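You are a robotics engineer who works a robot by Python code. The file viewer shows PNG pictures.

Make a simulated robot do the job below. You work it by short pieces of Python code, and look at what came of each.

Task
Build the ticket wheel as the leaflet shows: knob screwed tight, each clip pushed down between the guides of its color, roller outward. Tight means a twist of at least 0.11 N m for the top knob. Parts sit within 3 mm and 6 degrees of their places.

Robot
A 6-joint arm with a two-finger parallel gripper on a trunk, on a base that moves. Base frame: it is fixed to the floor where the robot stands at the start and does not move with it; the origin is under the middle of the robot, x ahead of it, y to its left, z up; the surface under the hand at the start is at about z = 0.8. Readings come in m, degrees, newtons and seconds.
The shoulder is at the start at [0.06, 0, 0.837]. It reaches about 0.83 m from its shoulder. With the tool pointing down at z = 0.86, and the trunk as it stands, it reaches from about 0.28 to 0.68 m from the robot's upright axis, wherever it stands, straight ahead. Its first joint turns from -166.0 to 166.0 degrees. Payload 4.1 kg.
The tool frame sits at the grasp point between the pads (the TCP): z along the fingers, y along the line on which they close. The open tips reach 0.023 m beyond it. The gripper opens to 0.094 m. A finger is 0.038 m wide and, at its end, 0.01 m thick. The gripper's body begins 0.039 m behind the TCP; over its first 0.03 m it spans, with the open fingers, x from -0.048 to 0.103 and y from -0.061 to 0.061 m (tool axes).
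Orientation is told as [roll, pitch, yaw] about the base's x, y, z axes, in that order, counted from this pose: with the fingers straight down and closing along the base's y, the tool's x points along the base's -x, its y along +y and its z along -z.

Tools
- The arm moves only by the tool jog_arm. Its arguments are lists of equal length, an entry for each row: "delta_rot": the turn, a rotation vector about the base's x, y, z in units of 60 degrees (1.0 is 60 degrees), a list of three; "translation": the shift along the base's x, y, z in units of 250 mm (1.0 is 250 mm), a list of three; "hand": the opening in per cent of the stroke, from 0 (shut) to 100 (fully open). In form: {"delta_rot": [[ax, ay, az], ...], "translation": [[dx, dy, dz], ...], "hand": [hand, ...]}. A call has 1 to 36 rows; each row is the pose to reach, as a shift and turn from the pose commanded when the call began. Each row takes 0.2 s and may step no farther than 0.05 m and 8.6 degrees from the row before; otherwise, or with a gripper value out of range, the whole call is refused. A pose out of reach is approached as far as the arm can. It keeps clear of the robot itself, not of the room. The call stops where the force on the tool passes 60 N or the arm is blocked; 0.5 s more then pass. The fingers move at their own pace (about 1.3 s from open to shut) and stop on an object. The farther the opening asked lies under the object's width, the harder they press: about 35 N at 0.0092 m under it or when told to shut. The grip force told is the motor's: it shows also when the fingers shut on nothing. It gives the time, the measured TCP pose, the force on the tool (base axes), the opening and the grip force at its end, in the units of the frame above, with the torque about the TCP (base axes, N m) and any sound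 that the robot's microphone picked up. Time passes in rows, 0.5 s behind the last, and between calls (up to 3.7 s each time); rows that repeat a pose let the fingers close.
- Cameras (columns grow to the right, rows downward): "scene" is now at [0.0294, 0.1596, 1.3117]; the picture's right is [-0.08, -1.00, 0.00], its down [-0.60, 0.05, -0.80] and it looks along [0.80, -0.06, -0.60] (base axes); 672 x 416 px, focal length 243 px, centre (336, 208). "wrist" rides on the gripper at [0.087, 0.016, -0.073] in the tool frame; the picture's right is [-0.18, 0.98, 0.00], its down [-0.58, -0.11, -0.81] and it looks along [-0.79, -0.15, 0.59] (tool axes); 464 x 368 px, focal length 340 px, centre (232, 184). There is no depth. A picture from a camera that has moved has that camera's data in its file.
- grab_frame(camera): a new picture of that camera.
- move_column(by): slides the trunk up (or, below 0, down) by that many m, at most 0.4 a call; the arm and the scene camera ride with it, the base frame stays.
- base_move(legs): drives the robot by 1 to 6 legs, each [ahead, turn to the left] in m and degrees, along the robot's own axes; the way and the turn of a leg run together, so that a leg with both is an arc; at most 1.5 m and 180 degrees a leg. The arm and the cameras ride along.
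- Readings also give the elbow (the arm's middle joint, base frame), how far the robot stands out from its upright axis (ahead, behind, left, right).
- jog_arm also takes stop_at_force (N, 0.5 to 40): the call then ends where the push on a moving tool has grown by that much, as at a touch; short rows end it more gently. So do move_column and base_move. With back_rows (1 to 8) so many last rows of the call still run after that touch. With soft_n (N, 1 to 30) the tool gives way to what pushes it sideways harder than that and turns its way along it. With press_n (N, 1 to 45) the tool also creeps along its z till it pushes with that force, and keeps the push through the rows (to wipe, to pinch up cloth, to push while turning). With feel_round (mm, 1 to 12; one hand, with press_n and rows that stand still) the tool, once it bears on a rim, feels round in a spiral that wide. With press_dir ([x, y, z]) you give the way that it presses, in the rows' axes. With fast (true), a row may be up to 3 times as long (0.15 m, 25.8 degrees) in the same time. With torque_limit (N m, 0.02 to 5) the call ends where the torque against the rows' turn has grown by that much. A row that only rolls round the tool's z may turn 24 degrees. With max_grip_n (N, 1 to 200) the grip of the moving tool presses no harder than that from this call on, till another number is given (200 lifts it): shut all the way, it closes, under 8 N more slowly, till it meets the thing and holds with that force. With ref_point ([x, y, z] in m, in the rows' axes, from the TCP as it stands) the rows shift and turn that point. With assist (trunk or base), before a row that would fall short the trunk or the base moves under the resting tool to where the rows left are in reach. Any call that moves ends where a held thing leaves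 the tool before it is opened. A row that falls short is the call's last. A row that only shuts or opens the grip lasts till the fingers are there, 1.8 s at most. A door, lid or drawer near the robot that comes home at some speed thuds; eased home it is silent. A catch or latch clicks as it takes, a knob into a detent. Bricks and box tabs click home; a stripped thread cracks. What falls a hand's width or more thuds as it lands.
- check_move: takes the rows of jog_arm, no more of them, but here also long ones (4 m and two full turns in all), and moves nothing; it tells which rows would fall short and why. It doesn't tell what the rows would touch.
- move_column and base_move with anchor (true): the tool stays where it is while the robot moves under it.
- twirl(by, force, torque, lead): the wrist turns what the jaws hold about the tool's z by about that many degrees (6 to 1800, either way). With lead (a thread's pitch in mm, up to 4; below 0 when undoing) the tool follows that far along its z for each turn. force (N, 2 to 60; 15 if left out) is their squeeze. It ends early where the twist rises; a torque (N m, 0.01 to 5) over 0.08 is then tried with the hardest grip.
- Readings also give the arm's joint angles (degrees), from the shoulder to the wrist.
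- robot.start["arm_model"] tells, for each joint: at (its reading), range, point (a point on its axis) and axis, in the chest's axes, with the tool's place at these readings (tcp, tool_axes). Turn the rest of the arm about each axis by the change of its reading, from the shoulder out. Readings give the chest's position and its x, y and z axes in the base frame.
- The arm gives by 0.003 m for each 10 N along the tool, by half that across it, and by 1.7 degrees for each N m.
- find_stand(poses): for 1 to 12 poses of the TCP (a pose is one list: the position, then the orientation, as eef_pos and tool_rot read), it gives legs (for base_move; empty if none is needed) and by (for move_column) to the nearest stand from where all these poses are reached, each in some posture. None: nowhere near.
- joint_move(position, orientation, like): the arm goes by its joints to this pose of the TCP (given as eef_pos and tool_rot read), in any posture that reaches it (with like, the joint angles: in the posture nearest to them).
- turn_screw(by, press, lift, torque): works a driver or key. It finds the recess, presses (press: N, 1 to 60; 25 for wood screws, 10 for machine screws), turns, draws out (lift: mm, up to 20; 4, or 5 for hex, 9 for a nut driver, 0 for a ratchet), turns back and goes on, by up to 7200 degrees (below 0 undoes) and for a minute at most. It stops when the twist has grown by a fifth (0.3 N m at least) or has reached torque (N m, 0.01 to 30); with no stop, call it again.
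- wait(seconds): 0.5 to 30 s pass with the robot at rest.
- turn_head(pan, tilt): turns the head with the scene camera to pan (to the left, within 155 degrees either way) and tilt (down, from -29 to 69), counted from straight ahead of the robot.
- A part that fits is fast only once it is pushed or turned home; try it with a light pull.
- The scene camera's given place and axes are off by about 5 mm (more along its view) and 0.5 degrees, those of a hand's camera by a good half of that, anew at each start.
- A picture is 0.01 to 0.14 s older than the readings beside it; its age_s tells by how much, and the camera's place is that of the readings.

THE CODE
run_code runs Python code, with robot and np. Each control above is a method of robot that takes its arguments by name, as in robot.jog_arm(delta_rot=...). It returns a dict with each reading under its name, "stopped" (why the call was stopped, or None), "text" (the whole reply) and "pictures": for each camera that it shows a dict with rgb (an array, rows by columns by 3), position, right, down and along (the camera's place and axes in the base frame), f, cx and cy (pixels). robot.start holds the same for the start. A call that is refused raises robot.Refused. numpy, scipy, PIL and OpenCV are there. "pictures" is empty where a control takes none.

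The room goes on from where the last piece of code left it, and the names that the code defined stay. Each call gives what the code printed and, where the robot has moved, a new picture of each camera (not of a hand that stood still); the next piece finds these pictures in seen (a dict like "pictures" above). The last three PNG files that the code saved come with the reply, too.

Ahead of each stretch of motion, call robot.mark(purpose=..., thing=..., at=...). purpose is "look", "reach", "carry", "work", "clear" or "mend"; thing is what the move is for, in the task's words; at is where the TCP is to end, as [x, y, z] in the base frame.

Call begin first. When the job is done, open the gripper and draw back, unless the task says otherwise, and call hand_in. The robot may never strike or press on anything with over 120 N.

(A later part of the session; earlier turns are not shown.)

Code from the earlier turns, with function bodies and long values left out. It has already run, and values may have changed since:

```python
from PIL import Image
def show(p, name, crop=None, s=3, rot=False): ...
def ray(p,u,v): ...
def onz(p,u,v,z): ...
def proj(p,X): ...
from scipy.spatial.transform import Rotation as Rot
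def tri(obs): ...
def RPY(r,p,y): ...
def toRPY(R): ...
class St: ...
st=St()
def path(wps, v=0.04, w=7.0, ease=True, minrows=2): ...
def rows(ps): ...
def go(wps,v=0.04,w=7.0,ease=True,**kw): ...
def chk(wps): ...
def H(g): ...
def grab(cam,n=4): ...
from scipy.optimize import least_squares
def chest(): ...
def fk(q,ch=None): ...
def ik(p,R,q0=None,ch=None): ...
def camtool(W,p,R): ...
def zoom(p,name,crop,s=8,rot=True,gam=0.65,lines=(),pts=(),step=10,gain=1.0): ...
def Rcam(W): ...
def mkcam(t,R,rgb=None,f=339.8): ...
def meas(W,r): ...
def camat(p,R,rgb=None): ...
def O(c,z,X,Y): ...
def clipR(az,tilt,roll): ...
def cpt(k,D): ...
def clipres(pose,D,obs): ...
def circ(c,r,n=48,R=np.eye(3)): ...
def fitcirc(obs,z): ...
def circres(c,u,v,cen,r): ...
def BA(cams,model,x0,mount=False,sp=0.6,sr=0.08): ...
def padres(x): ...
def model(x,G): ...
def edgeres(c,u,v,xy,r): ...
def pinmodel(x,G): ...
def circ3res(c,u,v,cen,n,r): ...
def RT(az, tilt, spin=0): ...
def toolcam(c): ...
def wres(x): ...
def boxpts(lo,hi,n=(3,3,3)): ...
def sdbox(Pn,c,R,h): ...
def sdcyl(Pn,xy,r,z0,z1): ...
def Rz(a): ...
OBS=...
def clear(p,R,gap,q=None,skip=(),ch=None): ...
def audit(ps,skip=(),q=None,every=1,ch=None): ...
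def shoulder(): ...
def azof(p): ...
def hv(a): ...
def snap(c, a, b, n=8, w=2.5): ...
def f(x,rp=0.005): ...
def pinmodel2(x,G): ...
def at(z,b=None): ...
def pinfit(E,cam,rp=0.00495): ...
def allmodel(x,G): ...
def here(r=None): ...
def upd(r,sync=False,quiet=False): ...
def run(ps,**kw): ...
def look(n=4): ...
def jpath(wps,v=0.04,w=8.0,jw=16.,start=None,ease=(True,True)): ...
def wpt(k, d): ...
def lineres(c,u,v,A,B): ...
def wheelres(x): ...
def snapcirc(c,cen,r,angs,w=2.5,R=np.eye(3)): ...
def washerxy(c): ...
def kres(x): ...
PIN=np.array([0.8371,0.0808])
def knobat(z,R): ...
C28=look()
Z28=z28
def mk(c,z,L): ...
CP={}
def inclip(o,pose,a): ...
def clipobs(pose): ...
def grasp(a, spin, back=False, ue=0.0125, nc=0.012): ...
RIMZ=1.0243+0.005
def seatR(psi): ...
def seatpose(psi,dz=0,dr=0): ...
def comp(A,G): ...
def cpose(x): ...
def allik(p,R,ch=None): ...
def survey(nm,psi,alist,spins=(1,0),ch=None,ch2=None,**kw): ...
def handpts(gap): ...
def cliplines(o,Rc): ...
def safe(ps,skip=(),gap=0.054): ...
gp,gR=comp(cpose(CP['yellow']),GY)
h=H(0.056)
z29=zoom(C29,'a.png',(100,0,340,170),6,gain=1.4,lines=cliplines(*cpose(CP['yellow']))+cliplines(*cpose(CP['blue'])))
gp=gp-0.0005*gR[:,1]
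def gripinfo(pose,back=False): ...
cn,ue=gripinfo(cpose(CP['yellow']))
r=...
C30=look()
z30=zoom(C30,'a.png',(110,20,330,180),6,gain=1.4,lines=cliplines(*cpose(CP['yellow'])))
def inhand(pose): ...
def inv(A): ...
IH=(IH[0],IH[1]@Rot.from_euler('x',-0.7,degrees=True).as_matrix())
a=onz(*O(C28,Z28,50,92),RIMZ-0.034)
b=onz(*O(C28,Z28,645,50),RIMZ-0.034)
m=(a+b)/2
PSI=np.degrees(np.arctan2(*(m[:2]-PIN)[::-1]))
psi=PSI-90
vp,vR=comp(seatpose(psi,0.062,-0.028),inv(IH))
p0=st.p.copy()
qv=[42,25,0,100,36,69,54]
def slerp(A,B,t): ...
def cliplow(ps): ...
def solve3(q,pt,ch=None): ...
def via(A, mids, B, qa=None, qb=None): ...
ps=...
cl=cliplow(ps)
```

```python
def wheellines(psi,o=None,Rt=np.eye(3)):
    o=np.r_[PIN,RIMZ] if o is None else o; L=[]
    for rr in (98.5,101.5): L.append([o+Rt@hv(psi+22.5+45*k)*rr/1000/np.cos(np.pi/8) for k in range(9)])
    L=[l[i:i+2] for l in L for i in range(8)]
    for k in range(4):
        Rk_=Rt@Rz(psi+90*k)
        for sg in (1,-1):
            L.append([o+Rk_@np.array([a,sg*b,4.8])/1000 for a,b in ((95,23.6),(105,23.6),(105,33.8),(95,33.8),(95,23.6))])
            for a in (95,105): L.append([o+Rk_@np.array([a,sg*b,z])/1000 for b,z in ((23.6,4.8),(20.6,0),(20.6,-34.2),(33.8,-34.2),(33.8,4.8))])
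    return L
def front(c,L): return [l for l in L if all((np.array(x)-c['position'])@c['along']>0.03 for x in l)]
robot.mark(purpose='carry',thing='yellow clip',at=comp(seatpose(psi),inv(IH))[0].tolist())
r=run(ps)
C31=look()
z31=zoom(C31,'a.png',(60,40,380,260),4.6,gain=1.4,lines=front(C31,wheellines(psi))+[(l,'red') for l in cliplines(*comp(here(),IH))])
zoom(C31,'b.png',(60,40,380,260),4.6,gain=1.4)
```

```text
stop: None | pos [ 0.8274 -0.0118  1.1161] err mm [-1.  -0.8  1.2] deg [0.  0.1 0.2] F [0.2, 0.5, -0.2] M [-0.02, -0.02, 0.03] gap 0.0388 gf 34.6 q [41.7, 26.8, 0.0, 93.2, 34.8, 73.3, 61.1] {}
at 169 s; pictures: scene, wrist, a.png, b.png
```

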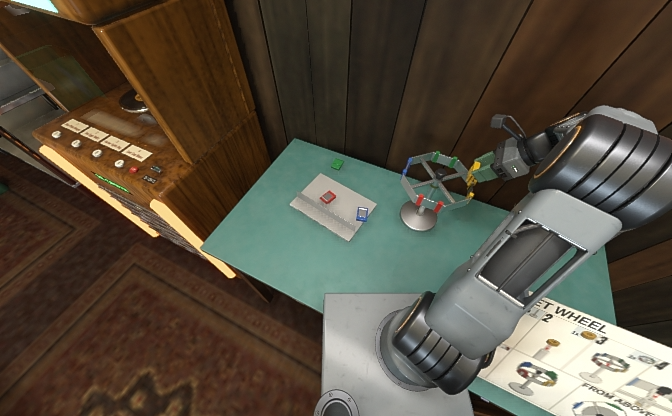

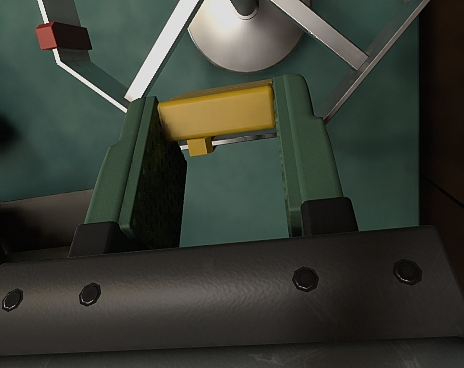

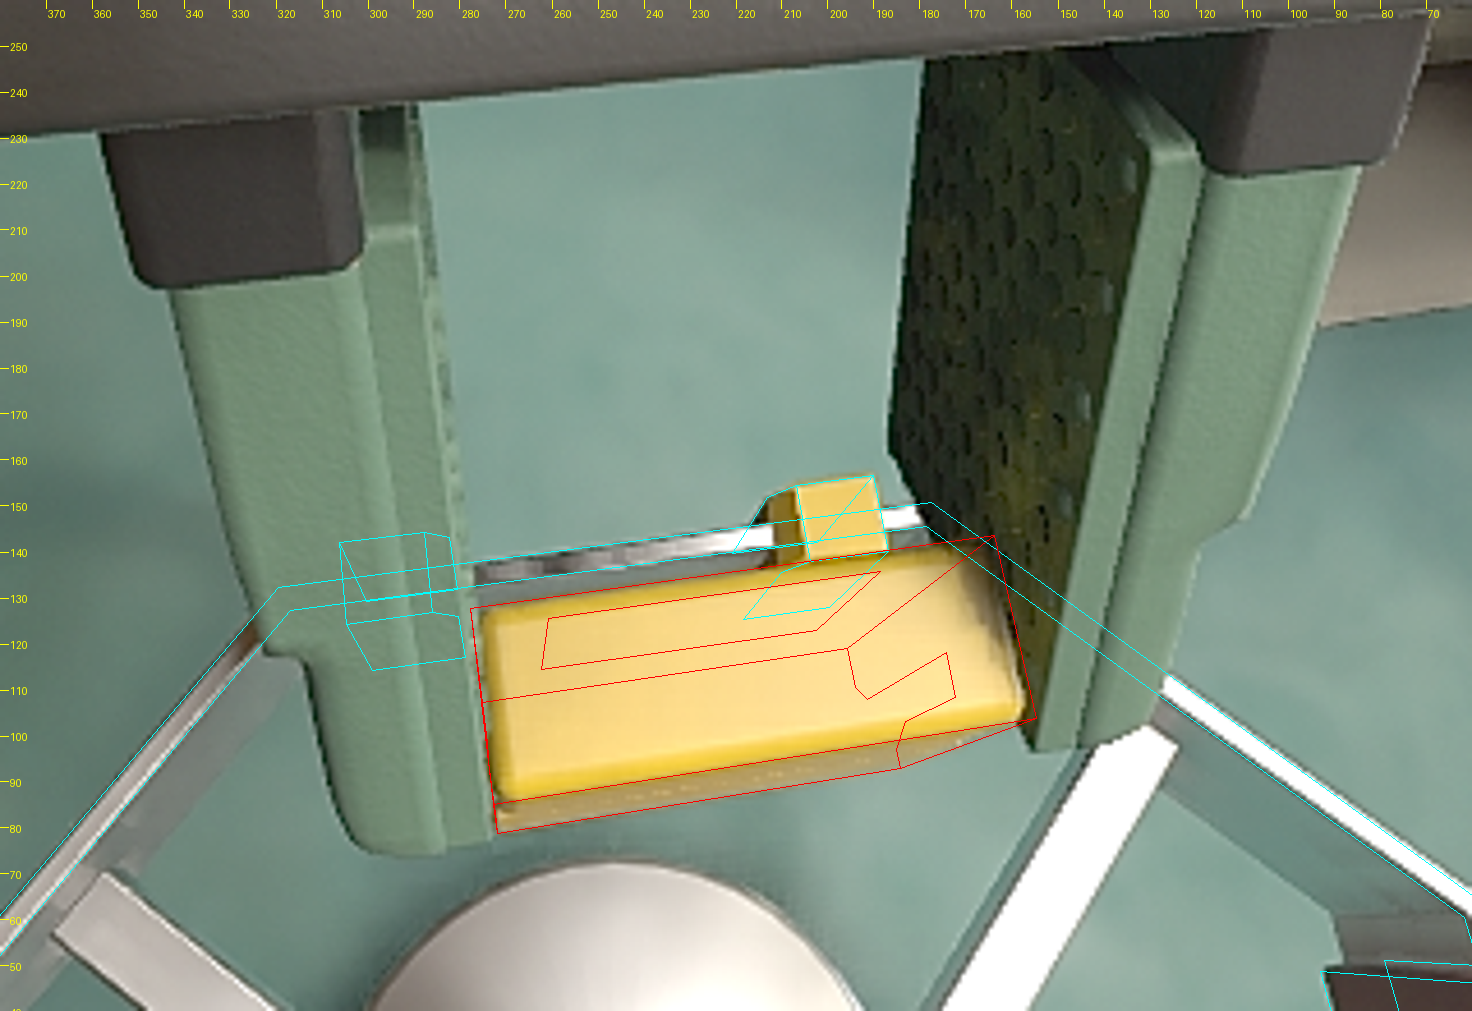

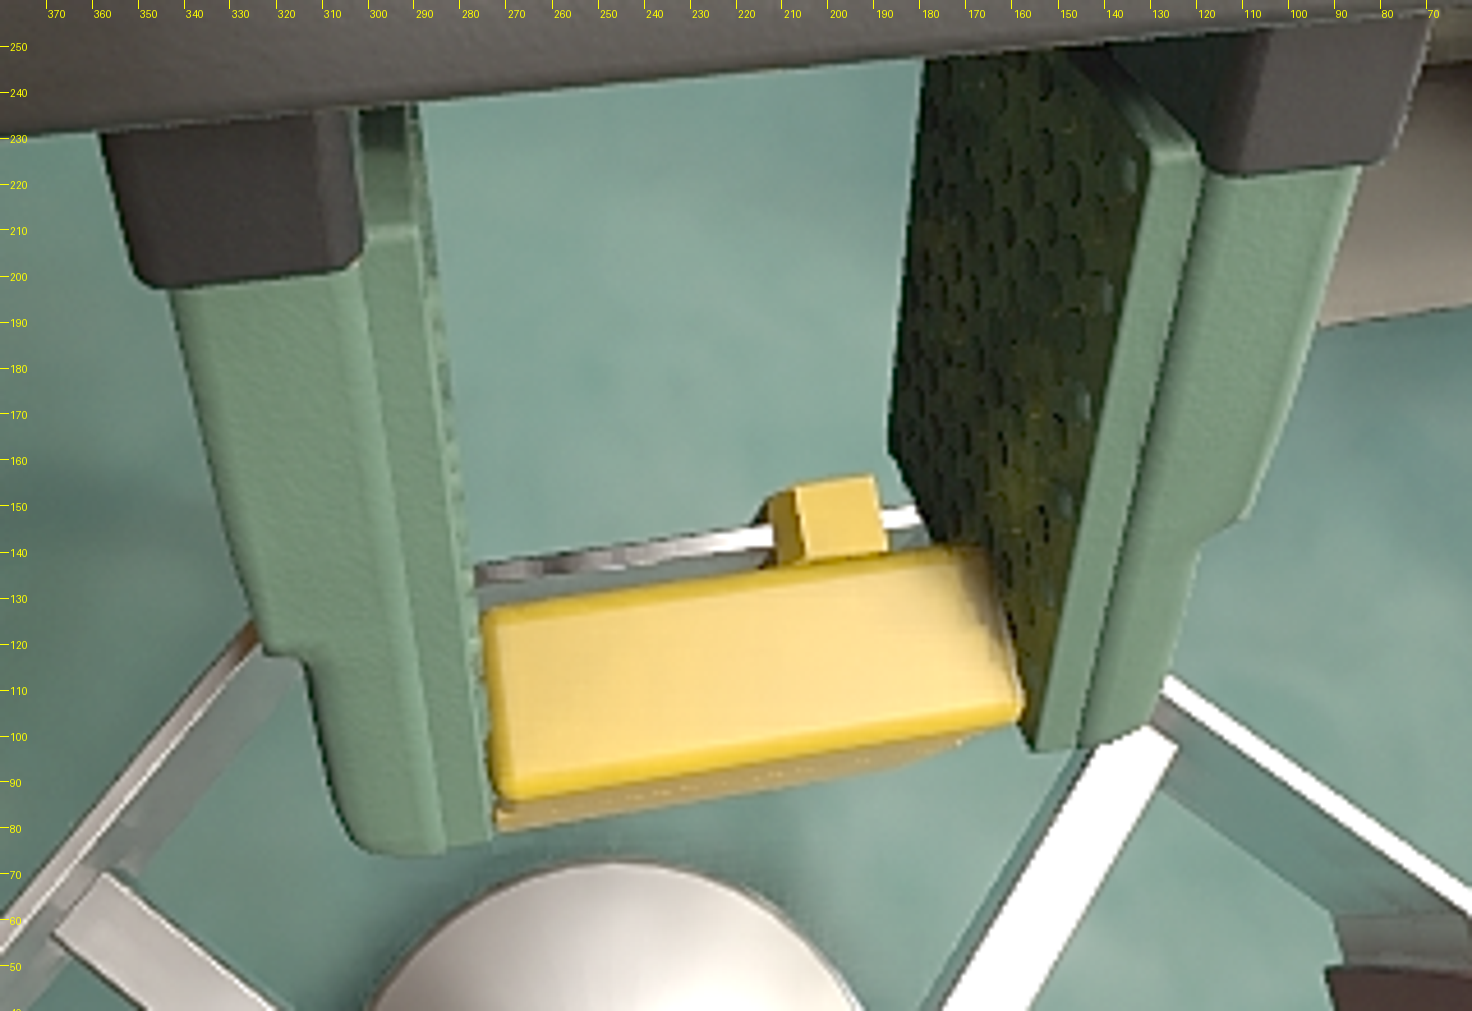

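```python
def tp(dz,dr=0,da=0):
    o,Rc=seatpose(psi,dz,dr); p,R=comp((o+Rc[:,0]*da,Rc),inv(IH)); return (p,R,0)
def cliperr():
    o,Rc=comp(here(),IH); s0,sR=seatpose(psi); e=sR.T@(o+Rc@[0,.045,-.0079]-s0-sR@[0,.045,-.0079])*1000
    print('clip: side %.1f  above seat %.1f  outward %.1f mm'%(e[0],-e[1],e[2]),np.degrees(Rot.from_matrix(sR.T@Rc).as_rotvec()).round(1)); return e
r=run([tp(0.061,-0.02),tp(0.058,-0.009),tp(0.054,-0.002),tp(0.050,0.0003),tp(0.047,0.0003),tp(0.045,0.0003)])
e=cliperr()
if abs(e[0])<1.6 and abs(e[2])<1.6:
    r=run([tp(z,0.0003 if z>0.028 else 0) for z in (0.041,0.037,0.034,0.031,0.028,0.025,0.022,0.019,0.016,0.012,0.008,0.005,0.003,0.001,-0.001,-0.003,-0.005)],stop_at_force=8)
    cliperr()
C32=look(); S32=grab('scene')
z32=zoom(C32,'a.png',(0,0,464,260),3.3,gain=1.4,lines=front(C32,wheellines(psi))+[(l,'red') for l in cliplines(*comp(here(),IH))])
zoom(S32,'b.png',(390,130,510,240),9,rot=False,gam=0.9)
```

```text
stop: None | pos [ 0.8263 -0.039   1.0992] err mm [0.6 0.1 1.4] deg [-0.1 -0.   0.3] F [0.7, -0.1, -1.0] M [-0.05, 0.03, 0.0] gap 0.0388 gf 35.6 q [44.7, 29.5, 0.0, 92.1, 34.1, 73.3, 57.8] {}
clip: side -0.5  above seat 46.4  outward 0.2 mm [ 0.1 -0.3  0. ]
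stop: None | pos [ 0.8246 -0.0385  1.0505] err mm [-1.2  0.4  2.7] deg [ 0.1 -0.2 -0. ] F [1.3, -1.0, 7.2] M [0.17, -0.03, -0.11] gap 0.0388 gf 34.6 q [44.8, 33.7, 0.0, 94.6, 35.8, 67.8, 53.7] {}
clip: side 1.1  above seat -2.3  outward -0.4 mm [-0.2  0.   0.2]
at 175 s; pictures: scene, wrist, a.png, b.png
```

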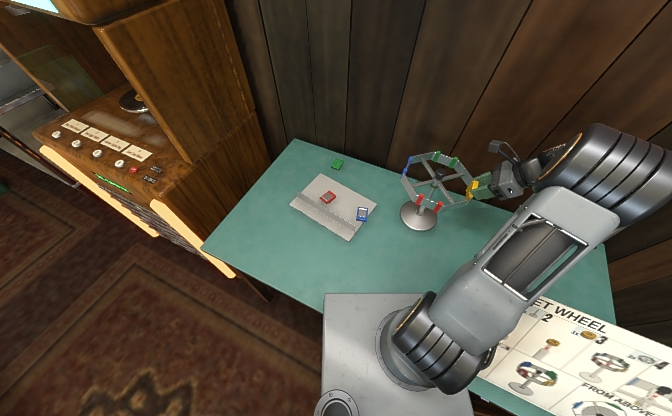

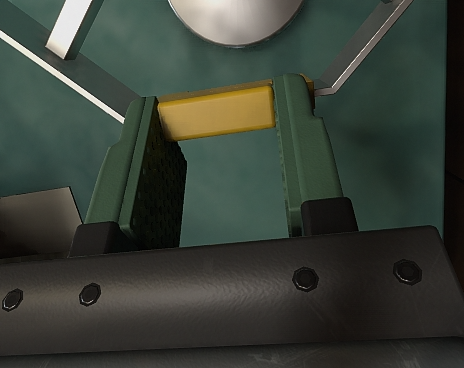

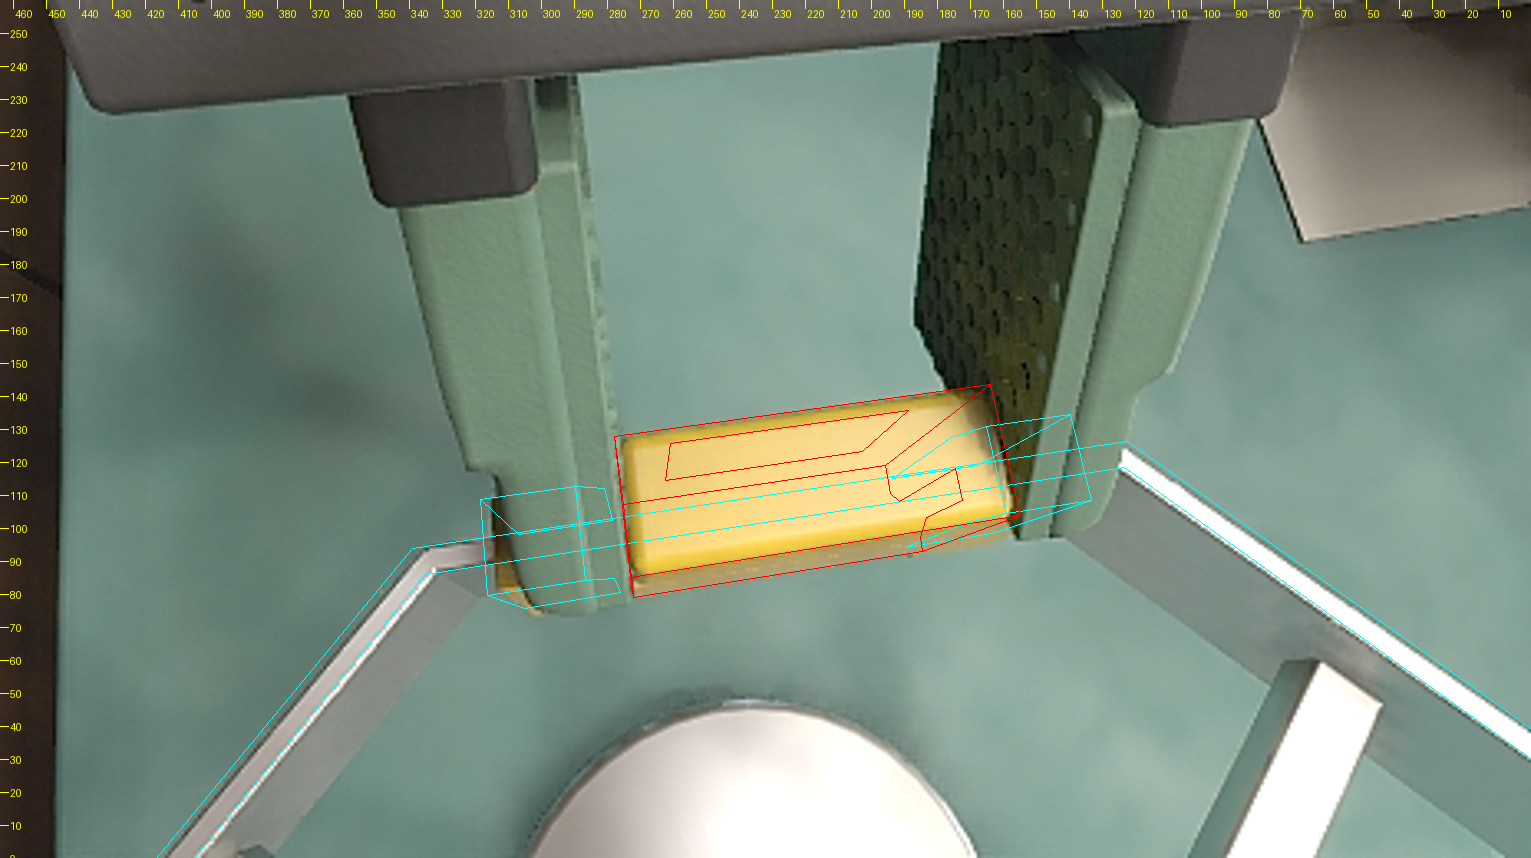

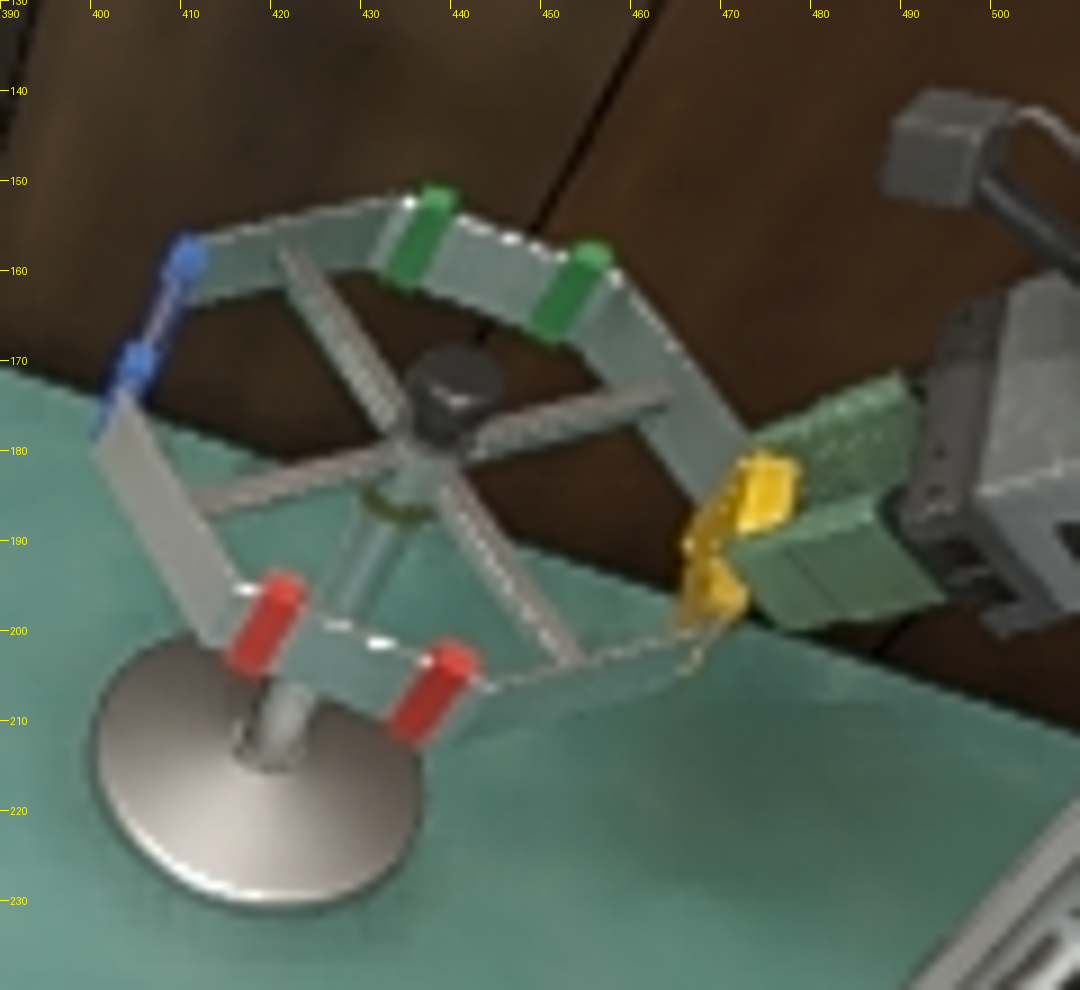

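```python
Z32=z32
def fitwheel(c,psi0,segs,w=4,its=2,verbose=True):
    # segs: (side index k, 'in'/'out', t0, t1) edges of the rim's top; fits yaw, tilt and a small shift
    x=np.array([psi0,0,0,0,0,0.])
    def pose(x): return np.r_[PIN,RIMZ-0.03]+x[3:]/1000+Rot.from_rotvec(np.radians([x[1],x[2],0])).apply([0,0,.03]), Rot.from_rotvec(np.radians([x[1],x[2],0])).as_matrix()
    def seg(x,s):
        o,Rt=pose(x); return [o+Rt@Rz(x[0]+45*s[0])@np.array([98.5 if s[1]=='in' else 101.5,t,0])/1000 for t in s[2:]]
    for it in range(its):
        obs=[(s,o) for s in segs for o in snap(c,*proj(c,np.array(seg(x,s))),6,w if it==0 else 2)]
        sol=least_squares(lambda x:np.r_[[lineres(*o,*seg(x,s))/0.5 for s,o in obs],x[1:3]/2,x[3:]/0.6],x,loss='soft_l1'); x=sol.x
    if verbose: print('wheel',x.round(2),sol.fun.std().round(2))
    return x,pose(x)
x,(o,Rt)=fitwheel(C32,psi,[(1,'out',-38,5),(1,'in',-38,5),(-1,'out',-15,38),(-1,'in',-15,38)],w=3)
rt=o+Rt@hv(x[0])*0.1; co,cR=comp(here(),IH); print('rim top in clip frame',cR.T@(rt-co)*1000)
robot.mark(purpose='work',thing='yellow clip',at=tp(0)[0].tolist())
r=run([tp(z) for z in (-0.002,0.0005,0.002,0.0035,0.0045)]); cliperr()
C33=look()
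x,(o,Rt)=fitwheel(C33,psi,[(1,'out',-38,5),(1,'in',-38,5),(-1,'out',-15,38),(-1,'in',-15,38)],w=3,its=3)
rt=o+Rt@hv(x[0])*0.1; co,cR=comp(here(),IH); print('rim top in clip frame',cR.T@(rt-co)*1000)
z33=zoom(C33,'a.png',(0,0,464,260),3.3,gain=1.4,lines=front(C33,wheellines(x[0],o,Rt))+[(l,'red') for l in cliplines(*comp(here(),IH))])
```

```text
wheel [-96.19   4.86  -0.76  -0.76   0.11  -0.29] 1.51
rim top in clip frame [ 1.1597 25.7069 -5.4288]
stop: None | pos [ 0.8253 -0.0377  1.0563] err mm [-0.4  1.1 -1. ] deg [-0.1  0.1  0.3] F [0.9, 0.0, -0.4] M [-0.06, -0.02, 0.02] gap 0.0388 gf 34.6 q [44.6, 33.1, 0.0, 94.3, 35.3, 68.5, 54.4] {}
clip: side 0.7  above seat 3.5  outward -1.0 mm [ 0.1 -0.3 -0. ]
wheel [-95.82   2.66  -1.93  -0.31   0.26  -0.39] 1.27
rim top in clip frame [ 1.1834 27.858  -5.771 ]
at 176 s; pictures: scene, wrist, a.png
```

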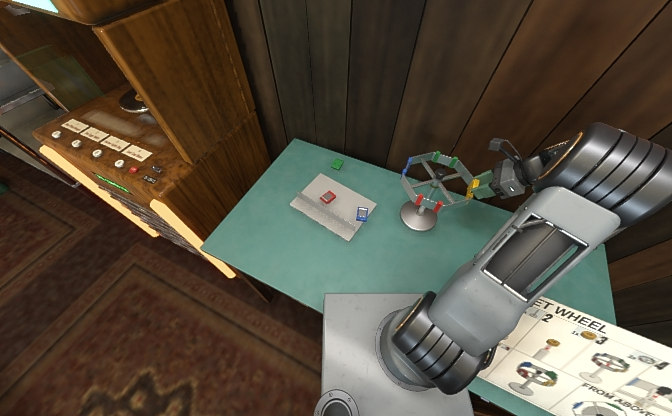

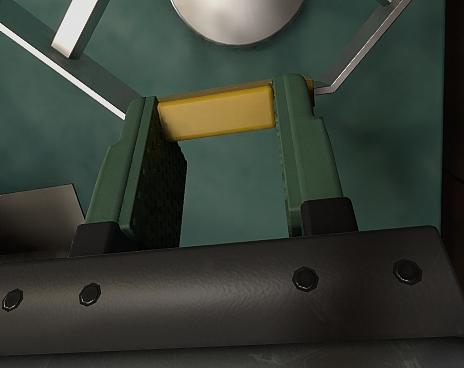

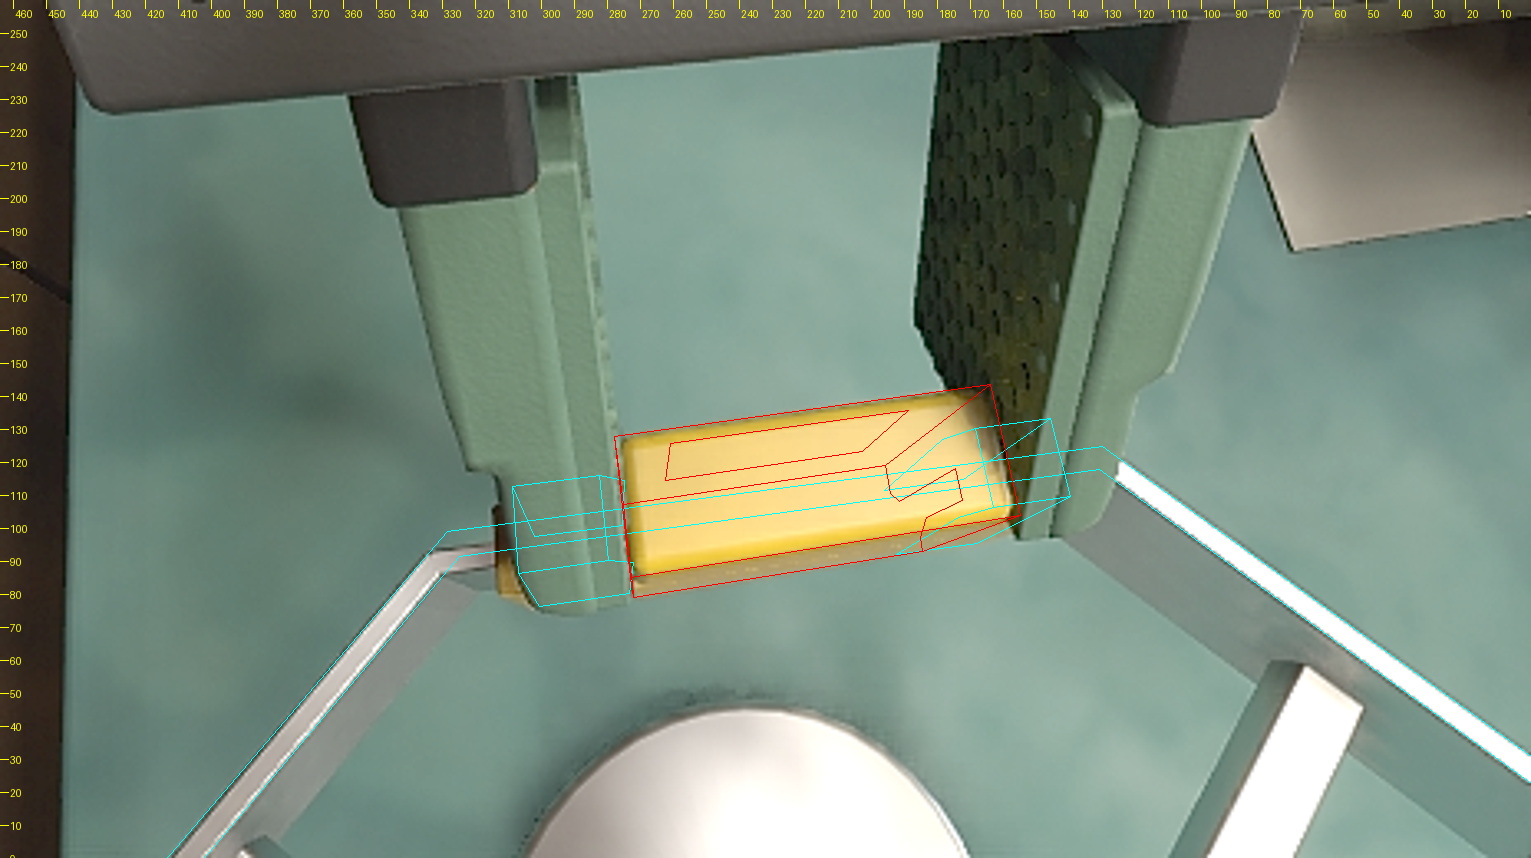

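```python
Z33=z33
zl=[]
ims=[]
for c in (C32,C33):
    zl.append(zoom(c,'t.png',(290,40,390,120),8,gain=1.6)); a=Image.open('t.png').copy(); zl.append(zoom(c,'t.png',(30,40,140,130),7.111,gain=1.0,gam=1)); b=Image.open('t.png').copy()
    ims.append(np.hstack([np.array(a)[:638],np.array(b)[:638]]))
import os; os.remove('t.png')
Image.fromarray(np.vstack(ims)).save('a.png')
S33=grab('scene'); zoom(S33,'b.png',(390,130,510,240),9,rot=False,gam=0.9)
```

```text
at 176 s; pictures: a.png, b.png
```

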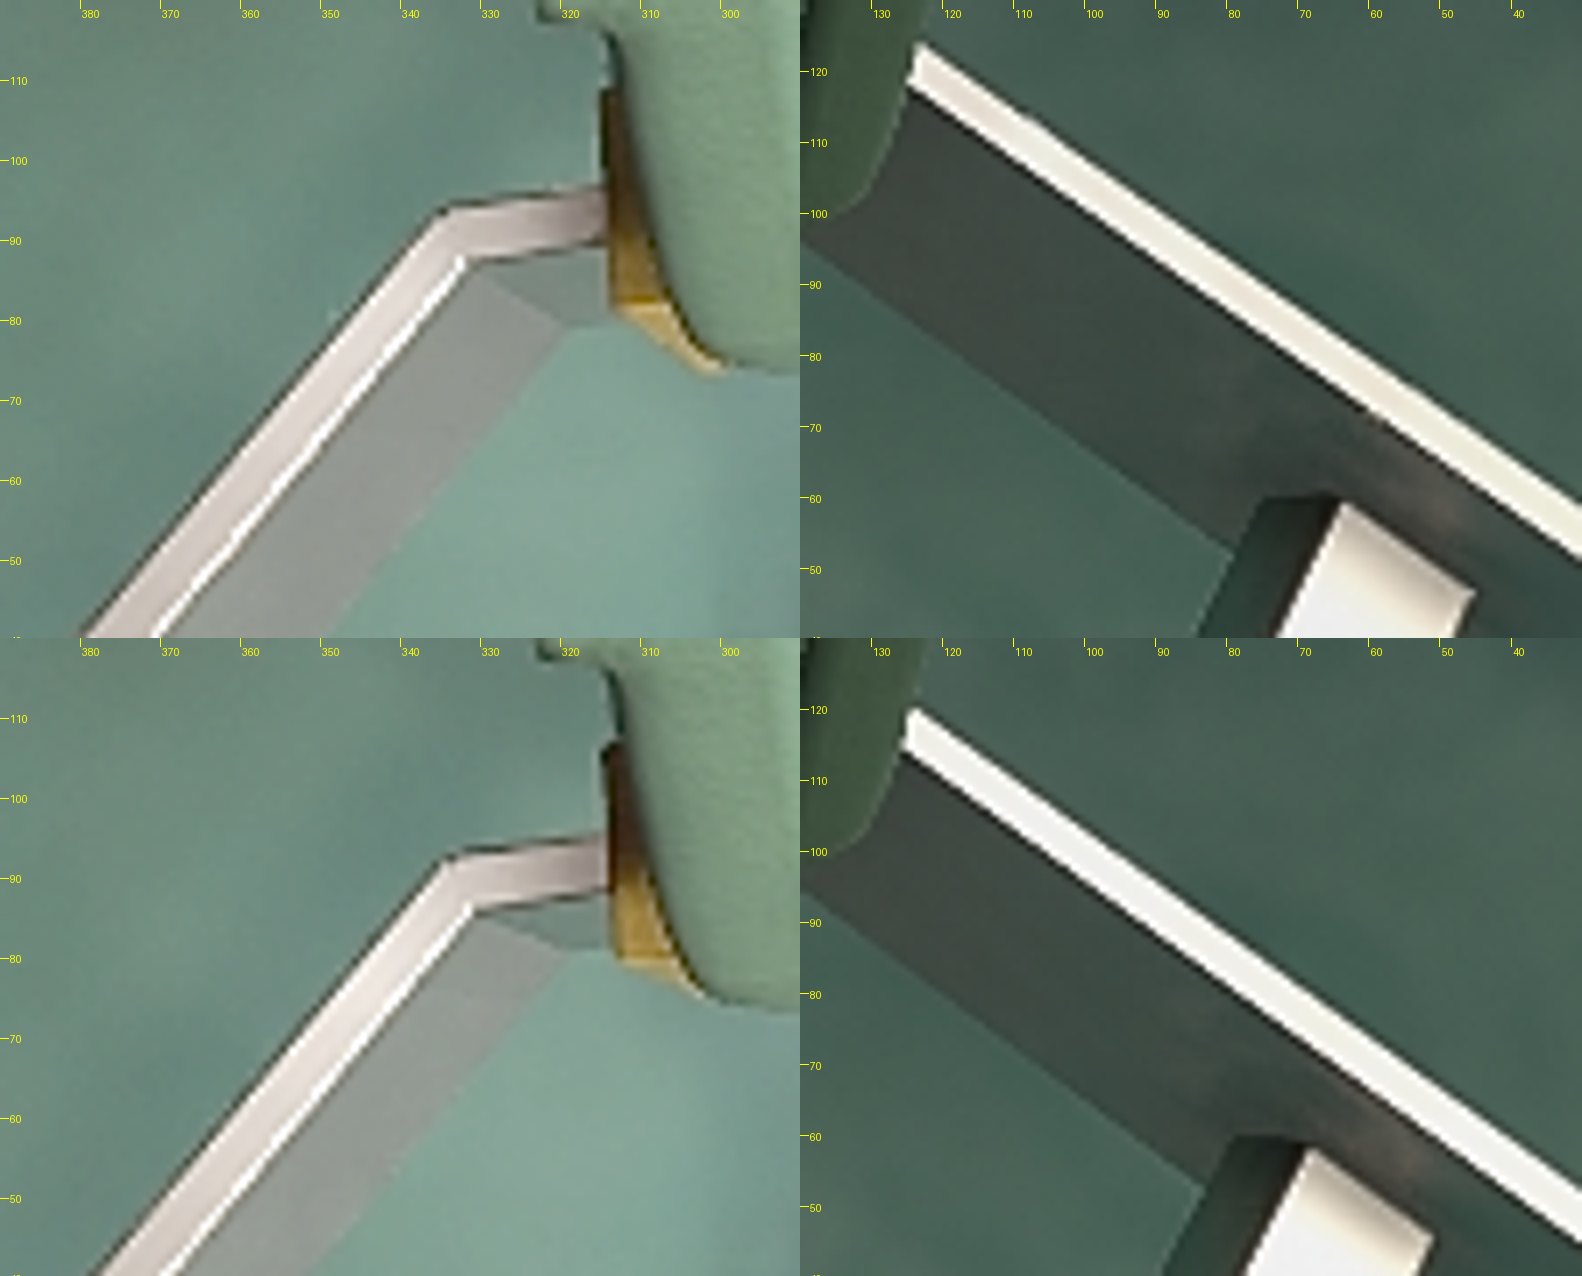

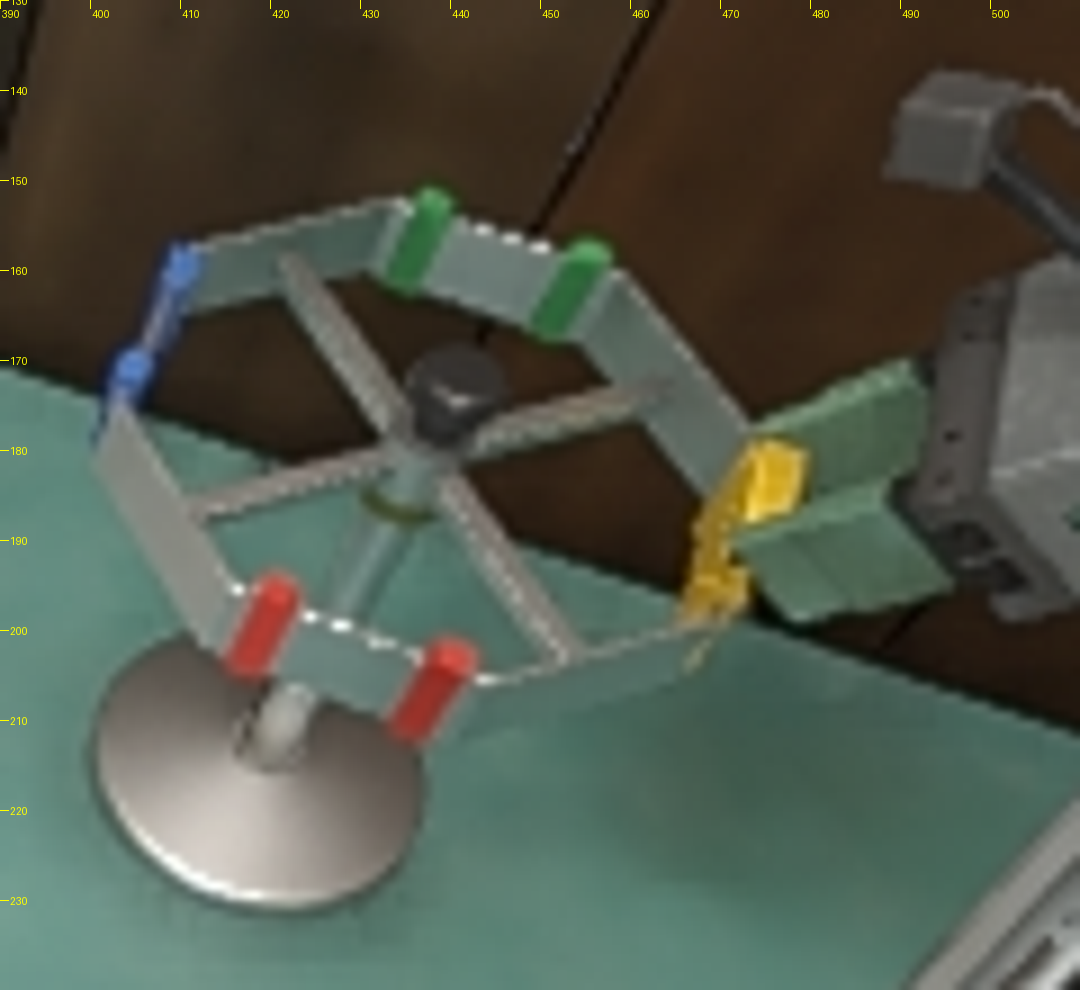

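```python
def wpose(x):
    Rt=Rot.from_rotvec(np.radians([x[1],x[2],0])).as_matrix(); return np.r_[PIN,RIMZ-0.018]+x[3:6]/1000+Rt@[0,0,.018],Rt
def W3(x,k,r_,t,z): o,Rt=wpose(x); return o+Rt@Rz(x[0]+45*k)@np.array([r_,t,z])/1000
def fitw(c,psi0,pts,lines,sp=0.7):
    f=lambda x:np.r_[np.ravel([proj(c,W3(x,*k))-o[1:] for k,o in pts])/0.6,[lineres(*o,W3(x,k,r_,-30,z),W3(x,k,r_,30,z))/0.6 for (k,r_,z),o in lines],x[1:3]/2,x[3:]/sp]
    s=least_squares(f,[psi0,0,0,0,0,0],loss='soft_l1'); print('wheel',s.x.round(2),s.fun.std().round(2),np.abs(s.fun).max().round(1)); return s.x
def report(c,x):
    co,cR=comp((c['p'],c['R']),IH); print(' rim top in clip frame',(cR.T@(W3(x,0,100,0,0)-co)*1000).round(1),' guide corners z in tool',[round((c['R'].T@(W3(x,0,r_,t,4.8)-c['p']))[2]*1000,1) for t in (-28,28) for r_ in (95,105)])
T8=np.tan(np.pi/8)
x31=fitw(C31,psi,[((0,105,-33.8,4.8),O(C31,z31,875,474)),((0,95,-33.8,4.8),O(C31,z31,889,551)),((0,105,-23.6,4.8),O(C31,z31,796,485)),((-1,98.5,-4.5,-13.7),O(C31,z31,1180,747)),((-1,98.5,4.5,-13.7),O(C31,z31,1144,724)),((1,98.5,-4.5,-13.7),O(C31,z31,104,871)),((1,98.5,4.5,-13.7),O(C31,z31,52,932))],
 [((0,100,0),O(C31,z31,480,575)),((0,100,0),O(C31,z31,760,537)),((-1,100,0),O(C31,z31,1170,686)),((-1,100,0),O(C31,z31,1465,900)),((1,100,0),O(C31,z31,250,636)),((1,100,0),O(C31,z31,10,922))]); report(C31,x31)
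x32=fitw(C32,psi,[((0,98.5,98.5*T8,0),O(C32,zl[0],466,264)),((0,101.5,101.5*T8,0),O(C32,zl[0],440,206)),((0,98.5,98.5*T8,-34.2),O(C32,zl[0],567,329)),((0,95,33.8,4.8),O(C32,zl[0],609,307)),((0,105,33.8,4.8),O(C32,zl[0],599,89)),((-1,98.5,4.5,-13.7),O(C32,zl[1],540,499)),((-1,98.5,-4.5,-13.7),O(C32,zl[1],677,592)),((-1,98.5,4.5,-23.2),O(C32,zl[1],467,497)),((1,98.5,-4.5,-23.2),O(C32,Z32,256,846))],
 [((-1,100,0),O(C32,zl[1],120,65)),((-1,100,0),O(C32,zl[1],775,528)),((1,100,0),O(C32,zl[0],120,635)),((1,98.5,-34.2),O(C32,zl[0],328,635)),((-1,98.5,-34.2),O(C32,zl[1],10,250)),((-1,98.5,-34.2),O(C32,zl[1],425,548))]); report(C32,x32)
x33=fitw(C33,psi,[((0,98.5,98.5*T8,0),O(C33,zl[2],475,912-638)),((0,101.5,101.5*T8,0),O(C33,zl[2],447,855-638)),((0,98.5,98.5*T8,-34.2),O(C33,zl[2],568,952-638)),((0,95,33.8,4.8),O(C33,zl[2],612,964-638)),((0,105,33.8,4.8),O(C33,zl[2],600,744-638)),((-1,98.5,4.5,-13.7),O(C33,zl[3],506,1146-638)),((-1,98.5,-4.5,-13.7),O(C33,zl[3],636,1236-638)),((-1,98.5,4.5,-23.2),O(C33,zl[3],438,1137-638))],
 [((-1,100,0),O(C33,zl[3],113,730-638)),((-1,100,0),O(C33,zl[3],775,1212-638)),((1,100,0),O(C33,zl[2],127,635)),((1,98.5,-34.2),O(C33,zl[2],300,635)),((-1,98.5,-34.2),O(C33,zl[3],10,908-638)),((-1,98.5,-34.2),O(C33,zl[3],395,1184-638))]); report(C33,x33)
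```

```text
wheel [-95.21  -1.15   0.96   0.05   0.25   0.38] 1.74 6.5
 rim top in clip frame [-1.7 79.7 18.6]  guide corners z in tool [np.float64(64.7), np.float64(58.8), np.float64(65.3), np.float64(59.4)]
wheel [-95.66   2.18  -0.41  -0.24   0.54   1.41] 0.92 2.2
 rim top in clip frame [-0.4 19.2 -7.5]  guide corners z in tool [np.float64(29.4), np.float64(24.1), np.float64(29.3), np.float64(23.9)]
wheel [-95.7   -0.26   0.05   0.47   0.99   0.49] 1.04 3.1
 rim top in clip frame [-0.5 21.5 -8. ]  guide corners z in tool [np.float64(32.0), np.float64(26.3), np.float64(31.6), np.float64(25.9)]
at 176 s; pictures: none, as the robot has not moved
```

```python
def tp(dz,dr=0,da=0,lean=0):
    o,Rc=seatpose(psi,dz,dr); o=o+Rc[:,0]*da
    piv=o+Rc@[0,0.036,-0.0079]; Rl=Rot.from_rotvec(np.radians(lean)*np.cross([0,0,1],hv(psi))).as_matrix()
    p,R=comp((piv+Rl@(o-piv),Rl@Rc),inv(IH)); return (p,R,0)
r=run([tp(0.002),tp(0),tp(-0.002,lean=.8),tp(-0.004,lean=1.6),tp(-0.006,lean=2.1),tp(-0.0075,lean=2.2),tp(-0.009,lean=2.2),tp(-0.010,lean=2.2)],stop_at_force=18); cliperr()
print(r['text'])
C34=look(); S34=grab('scene')
z34=zoom(C34,'a.png',(0,0,464,260),3.3,gain=1.4)
zoom(S34,'b.png',(390,130,510,240),9,rot=False,gam=0.9)
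```

```text
stop: None | pos [ 0.8247 -0.0405  1.0481] err mm [-0.9 -0.1  6.1] deg [ 0.4 -0.3  0.1] F [-1.1, 1.2, 11.8] M [0.26, 0.08, -0.01] gap 0.0388 gf 34.9 q [45.6, 34.8, 0.0, 94.0, 37.7, 69.3, 51.9] {}
clip: side 0.7  above seat -3.8  outward -0.5 mm [-2.6 -0.1  0.2]
time_s: 177.5
eef_pos: [0.8249, -0.0407, 1.0479]
tool_rot: [0.3, 37.0, -95.2]
ft_force: [-1.1, 1.2, 11.8]
moment: [0.26, 0.08, -0.01]
finger_gap: 0.0388
grip_force: 34.9
joint angles: [45.6, 34.8, 0.0, 94.0, 37.7, 69.3, 51.9]
elbow: [0.5567, -0.0294, 1.3707]
joints allow a turn about the tool's z of: [120.0, -220.0]
trunk travel left (down, up): [-0.567, 0.023]
robot x, y, heading: [0.3115, 0.0298, 21.9]
stands out: [0.501, 0.255, 0.277, 0.412]
chest position: [0.3076, 0.0299, 1.1367]
chest axes: [[0.9282, 0.3721, 0.0005], [-0.3721, 0.9282, -0.0004], [-0.0006, 0.0001, 1.0]]
head pan, tilt: [0.1, 55.9]
at 178 s; pictures: scene, wrist, a.png, b.png
```

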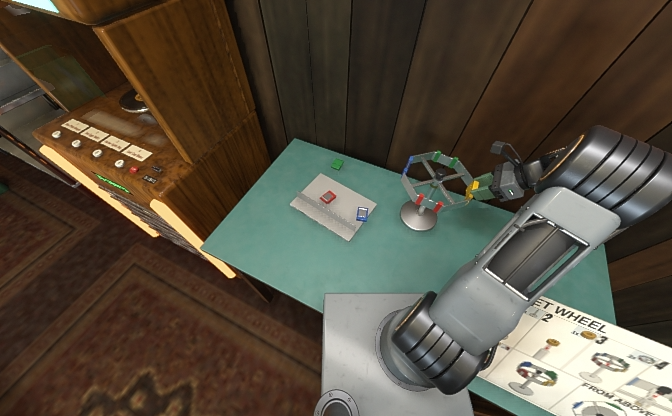

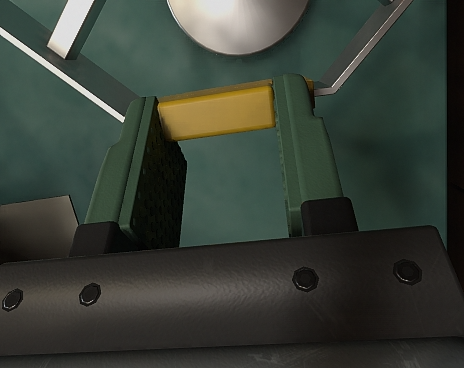

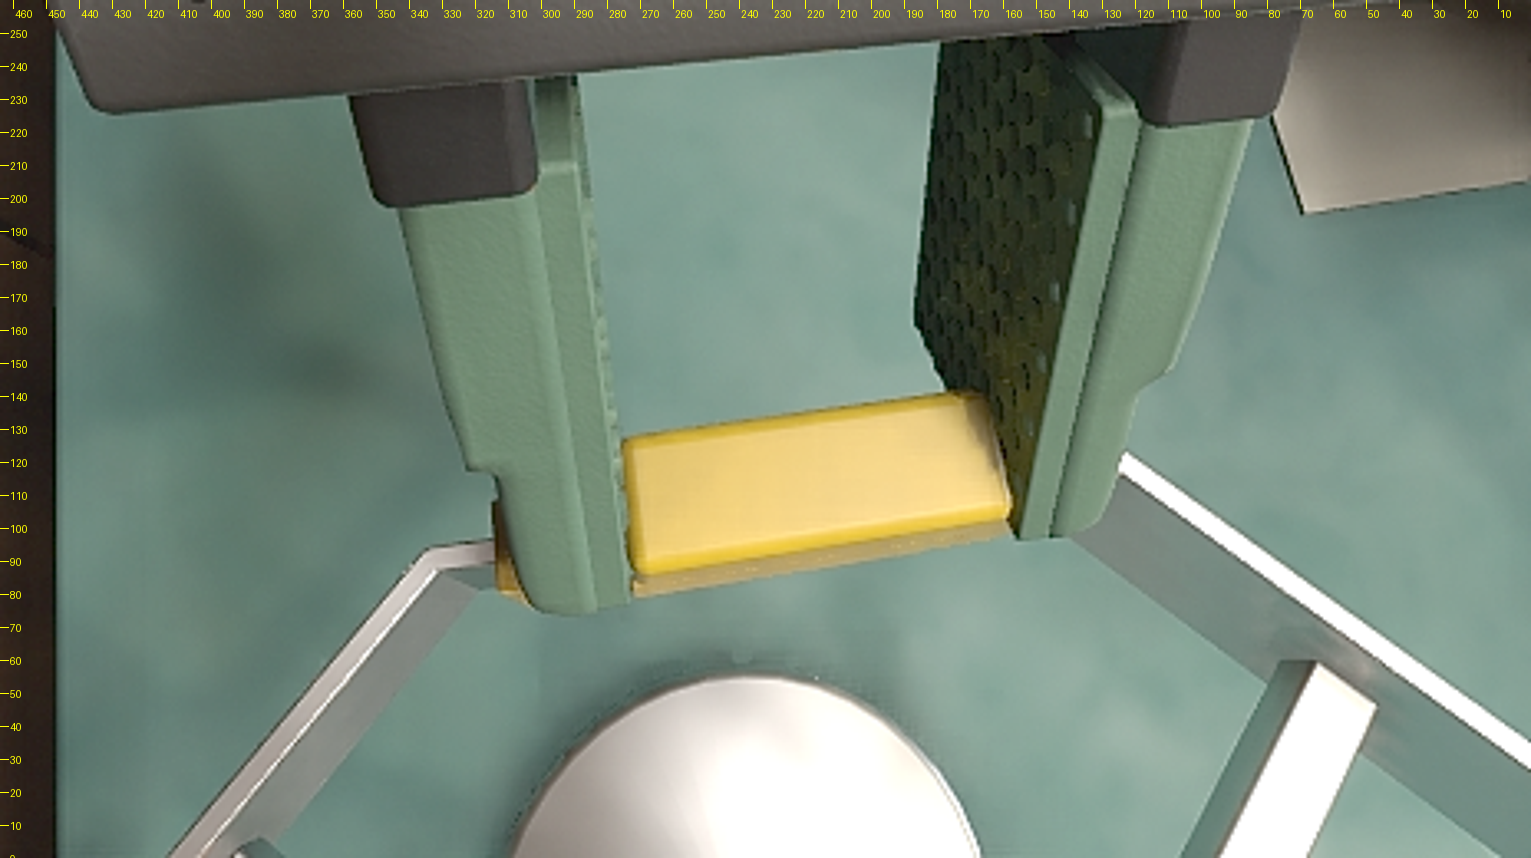

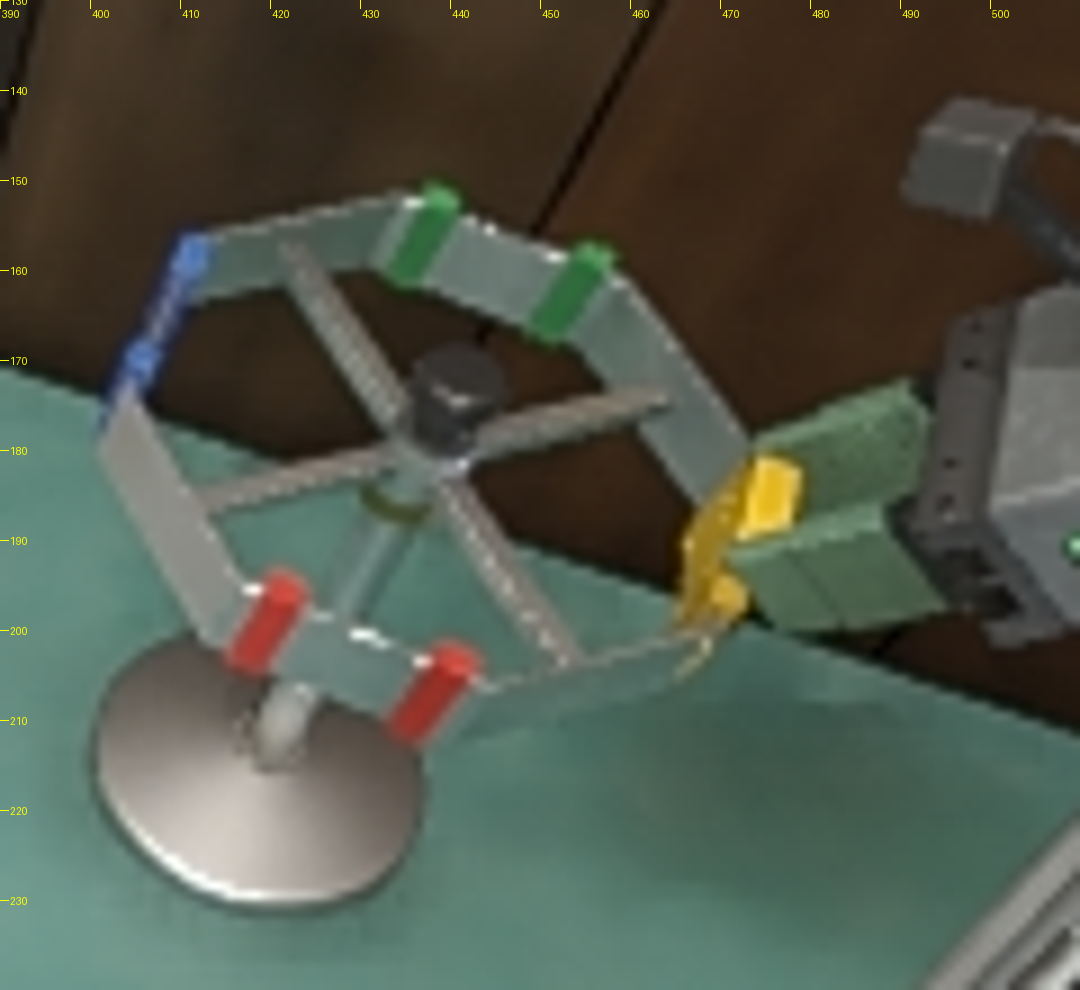

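```python
r=run([tp(-0.006,lean=2),tp(-0.003,lean=1.3),tp(0,lean=0.3),tp(0.002),tp(0.004,lean=-.5),tp(0.0055,lean=-1)]); cliperr()
C35=look()
z35=zoom(C35,'a.png',(0,0,464,260),3.3,gain=1.4)
```

```text
stop: None | pos [ 0.8253 -0.0375  1.059 ] err mm [-0.6  0.6  0.3] deg [ 0.1 -0.   0. ] F [0.7, 0.1, -0.1] M [0.01, 0.01, 0.0] gap 0.0388 gf 34.7 q [44.3, 32.4, 0.0, 94.6, 34.6, 68.0, 55.3] {}
clip: side 0.6  above seat 5.9  outward -0.5 mm [ 0.9 -0.   0. ]
at 179 s; pictures: scene, wrist, a.png
```

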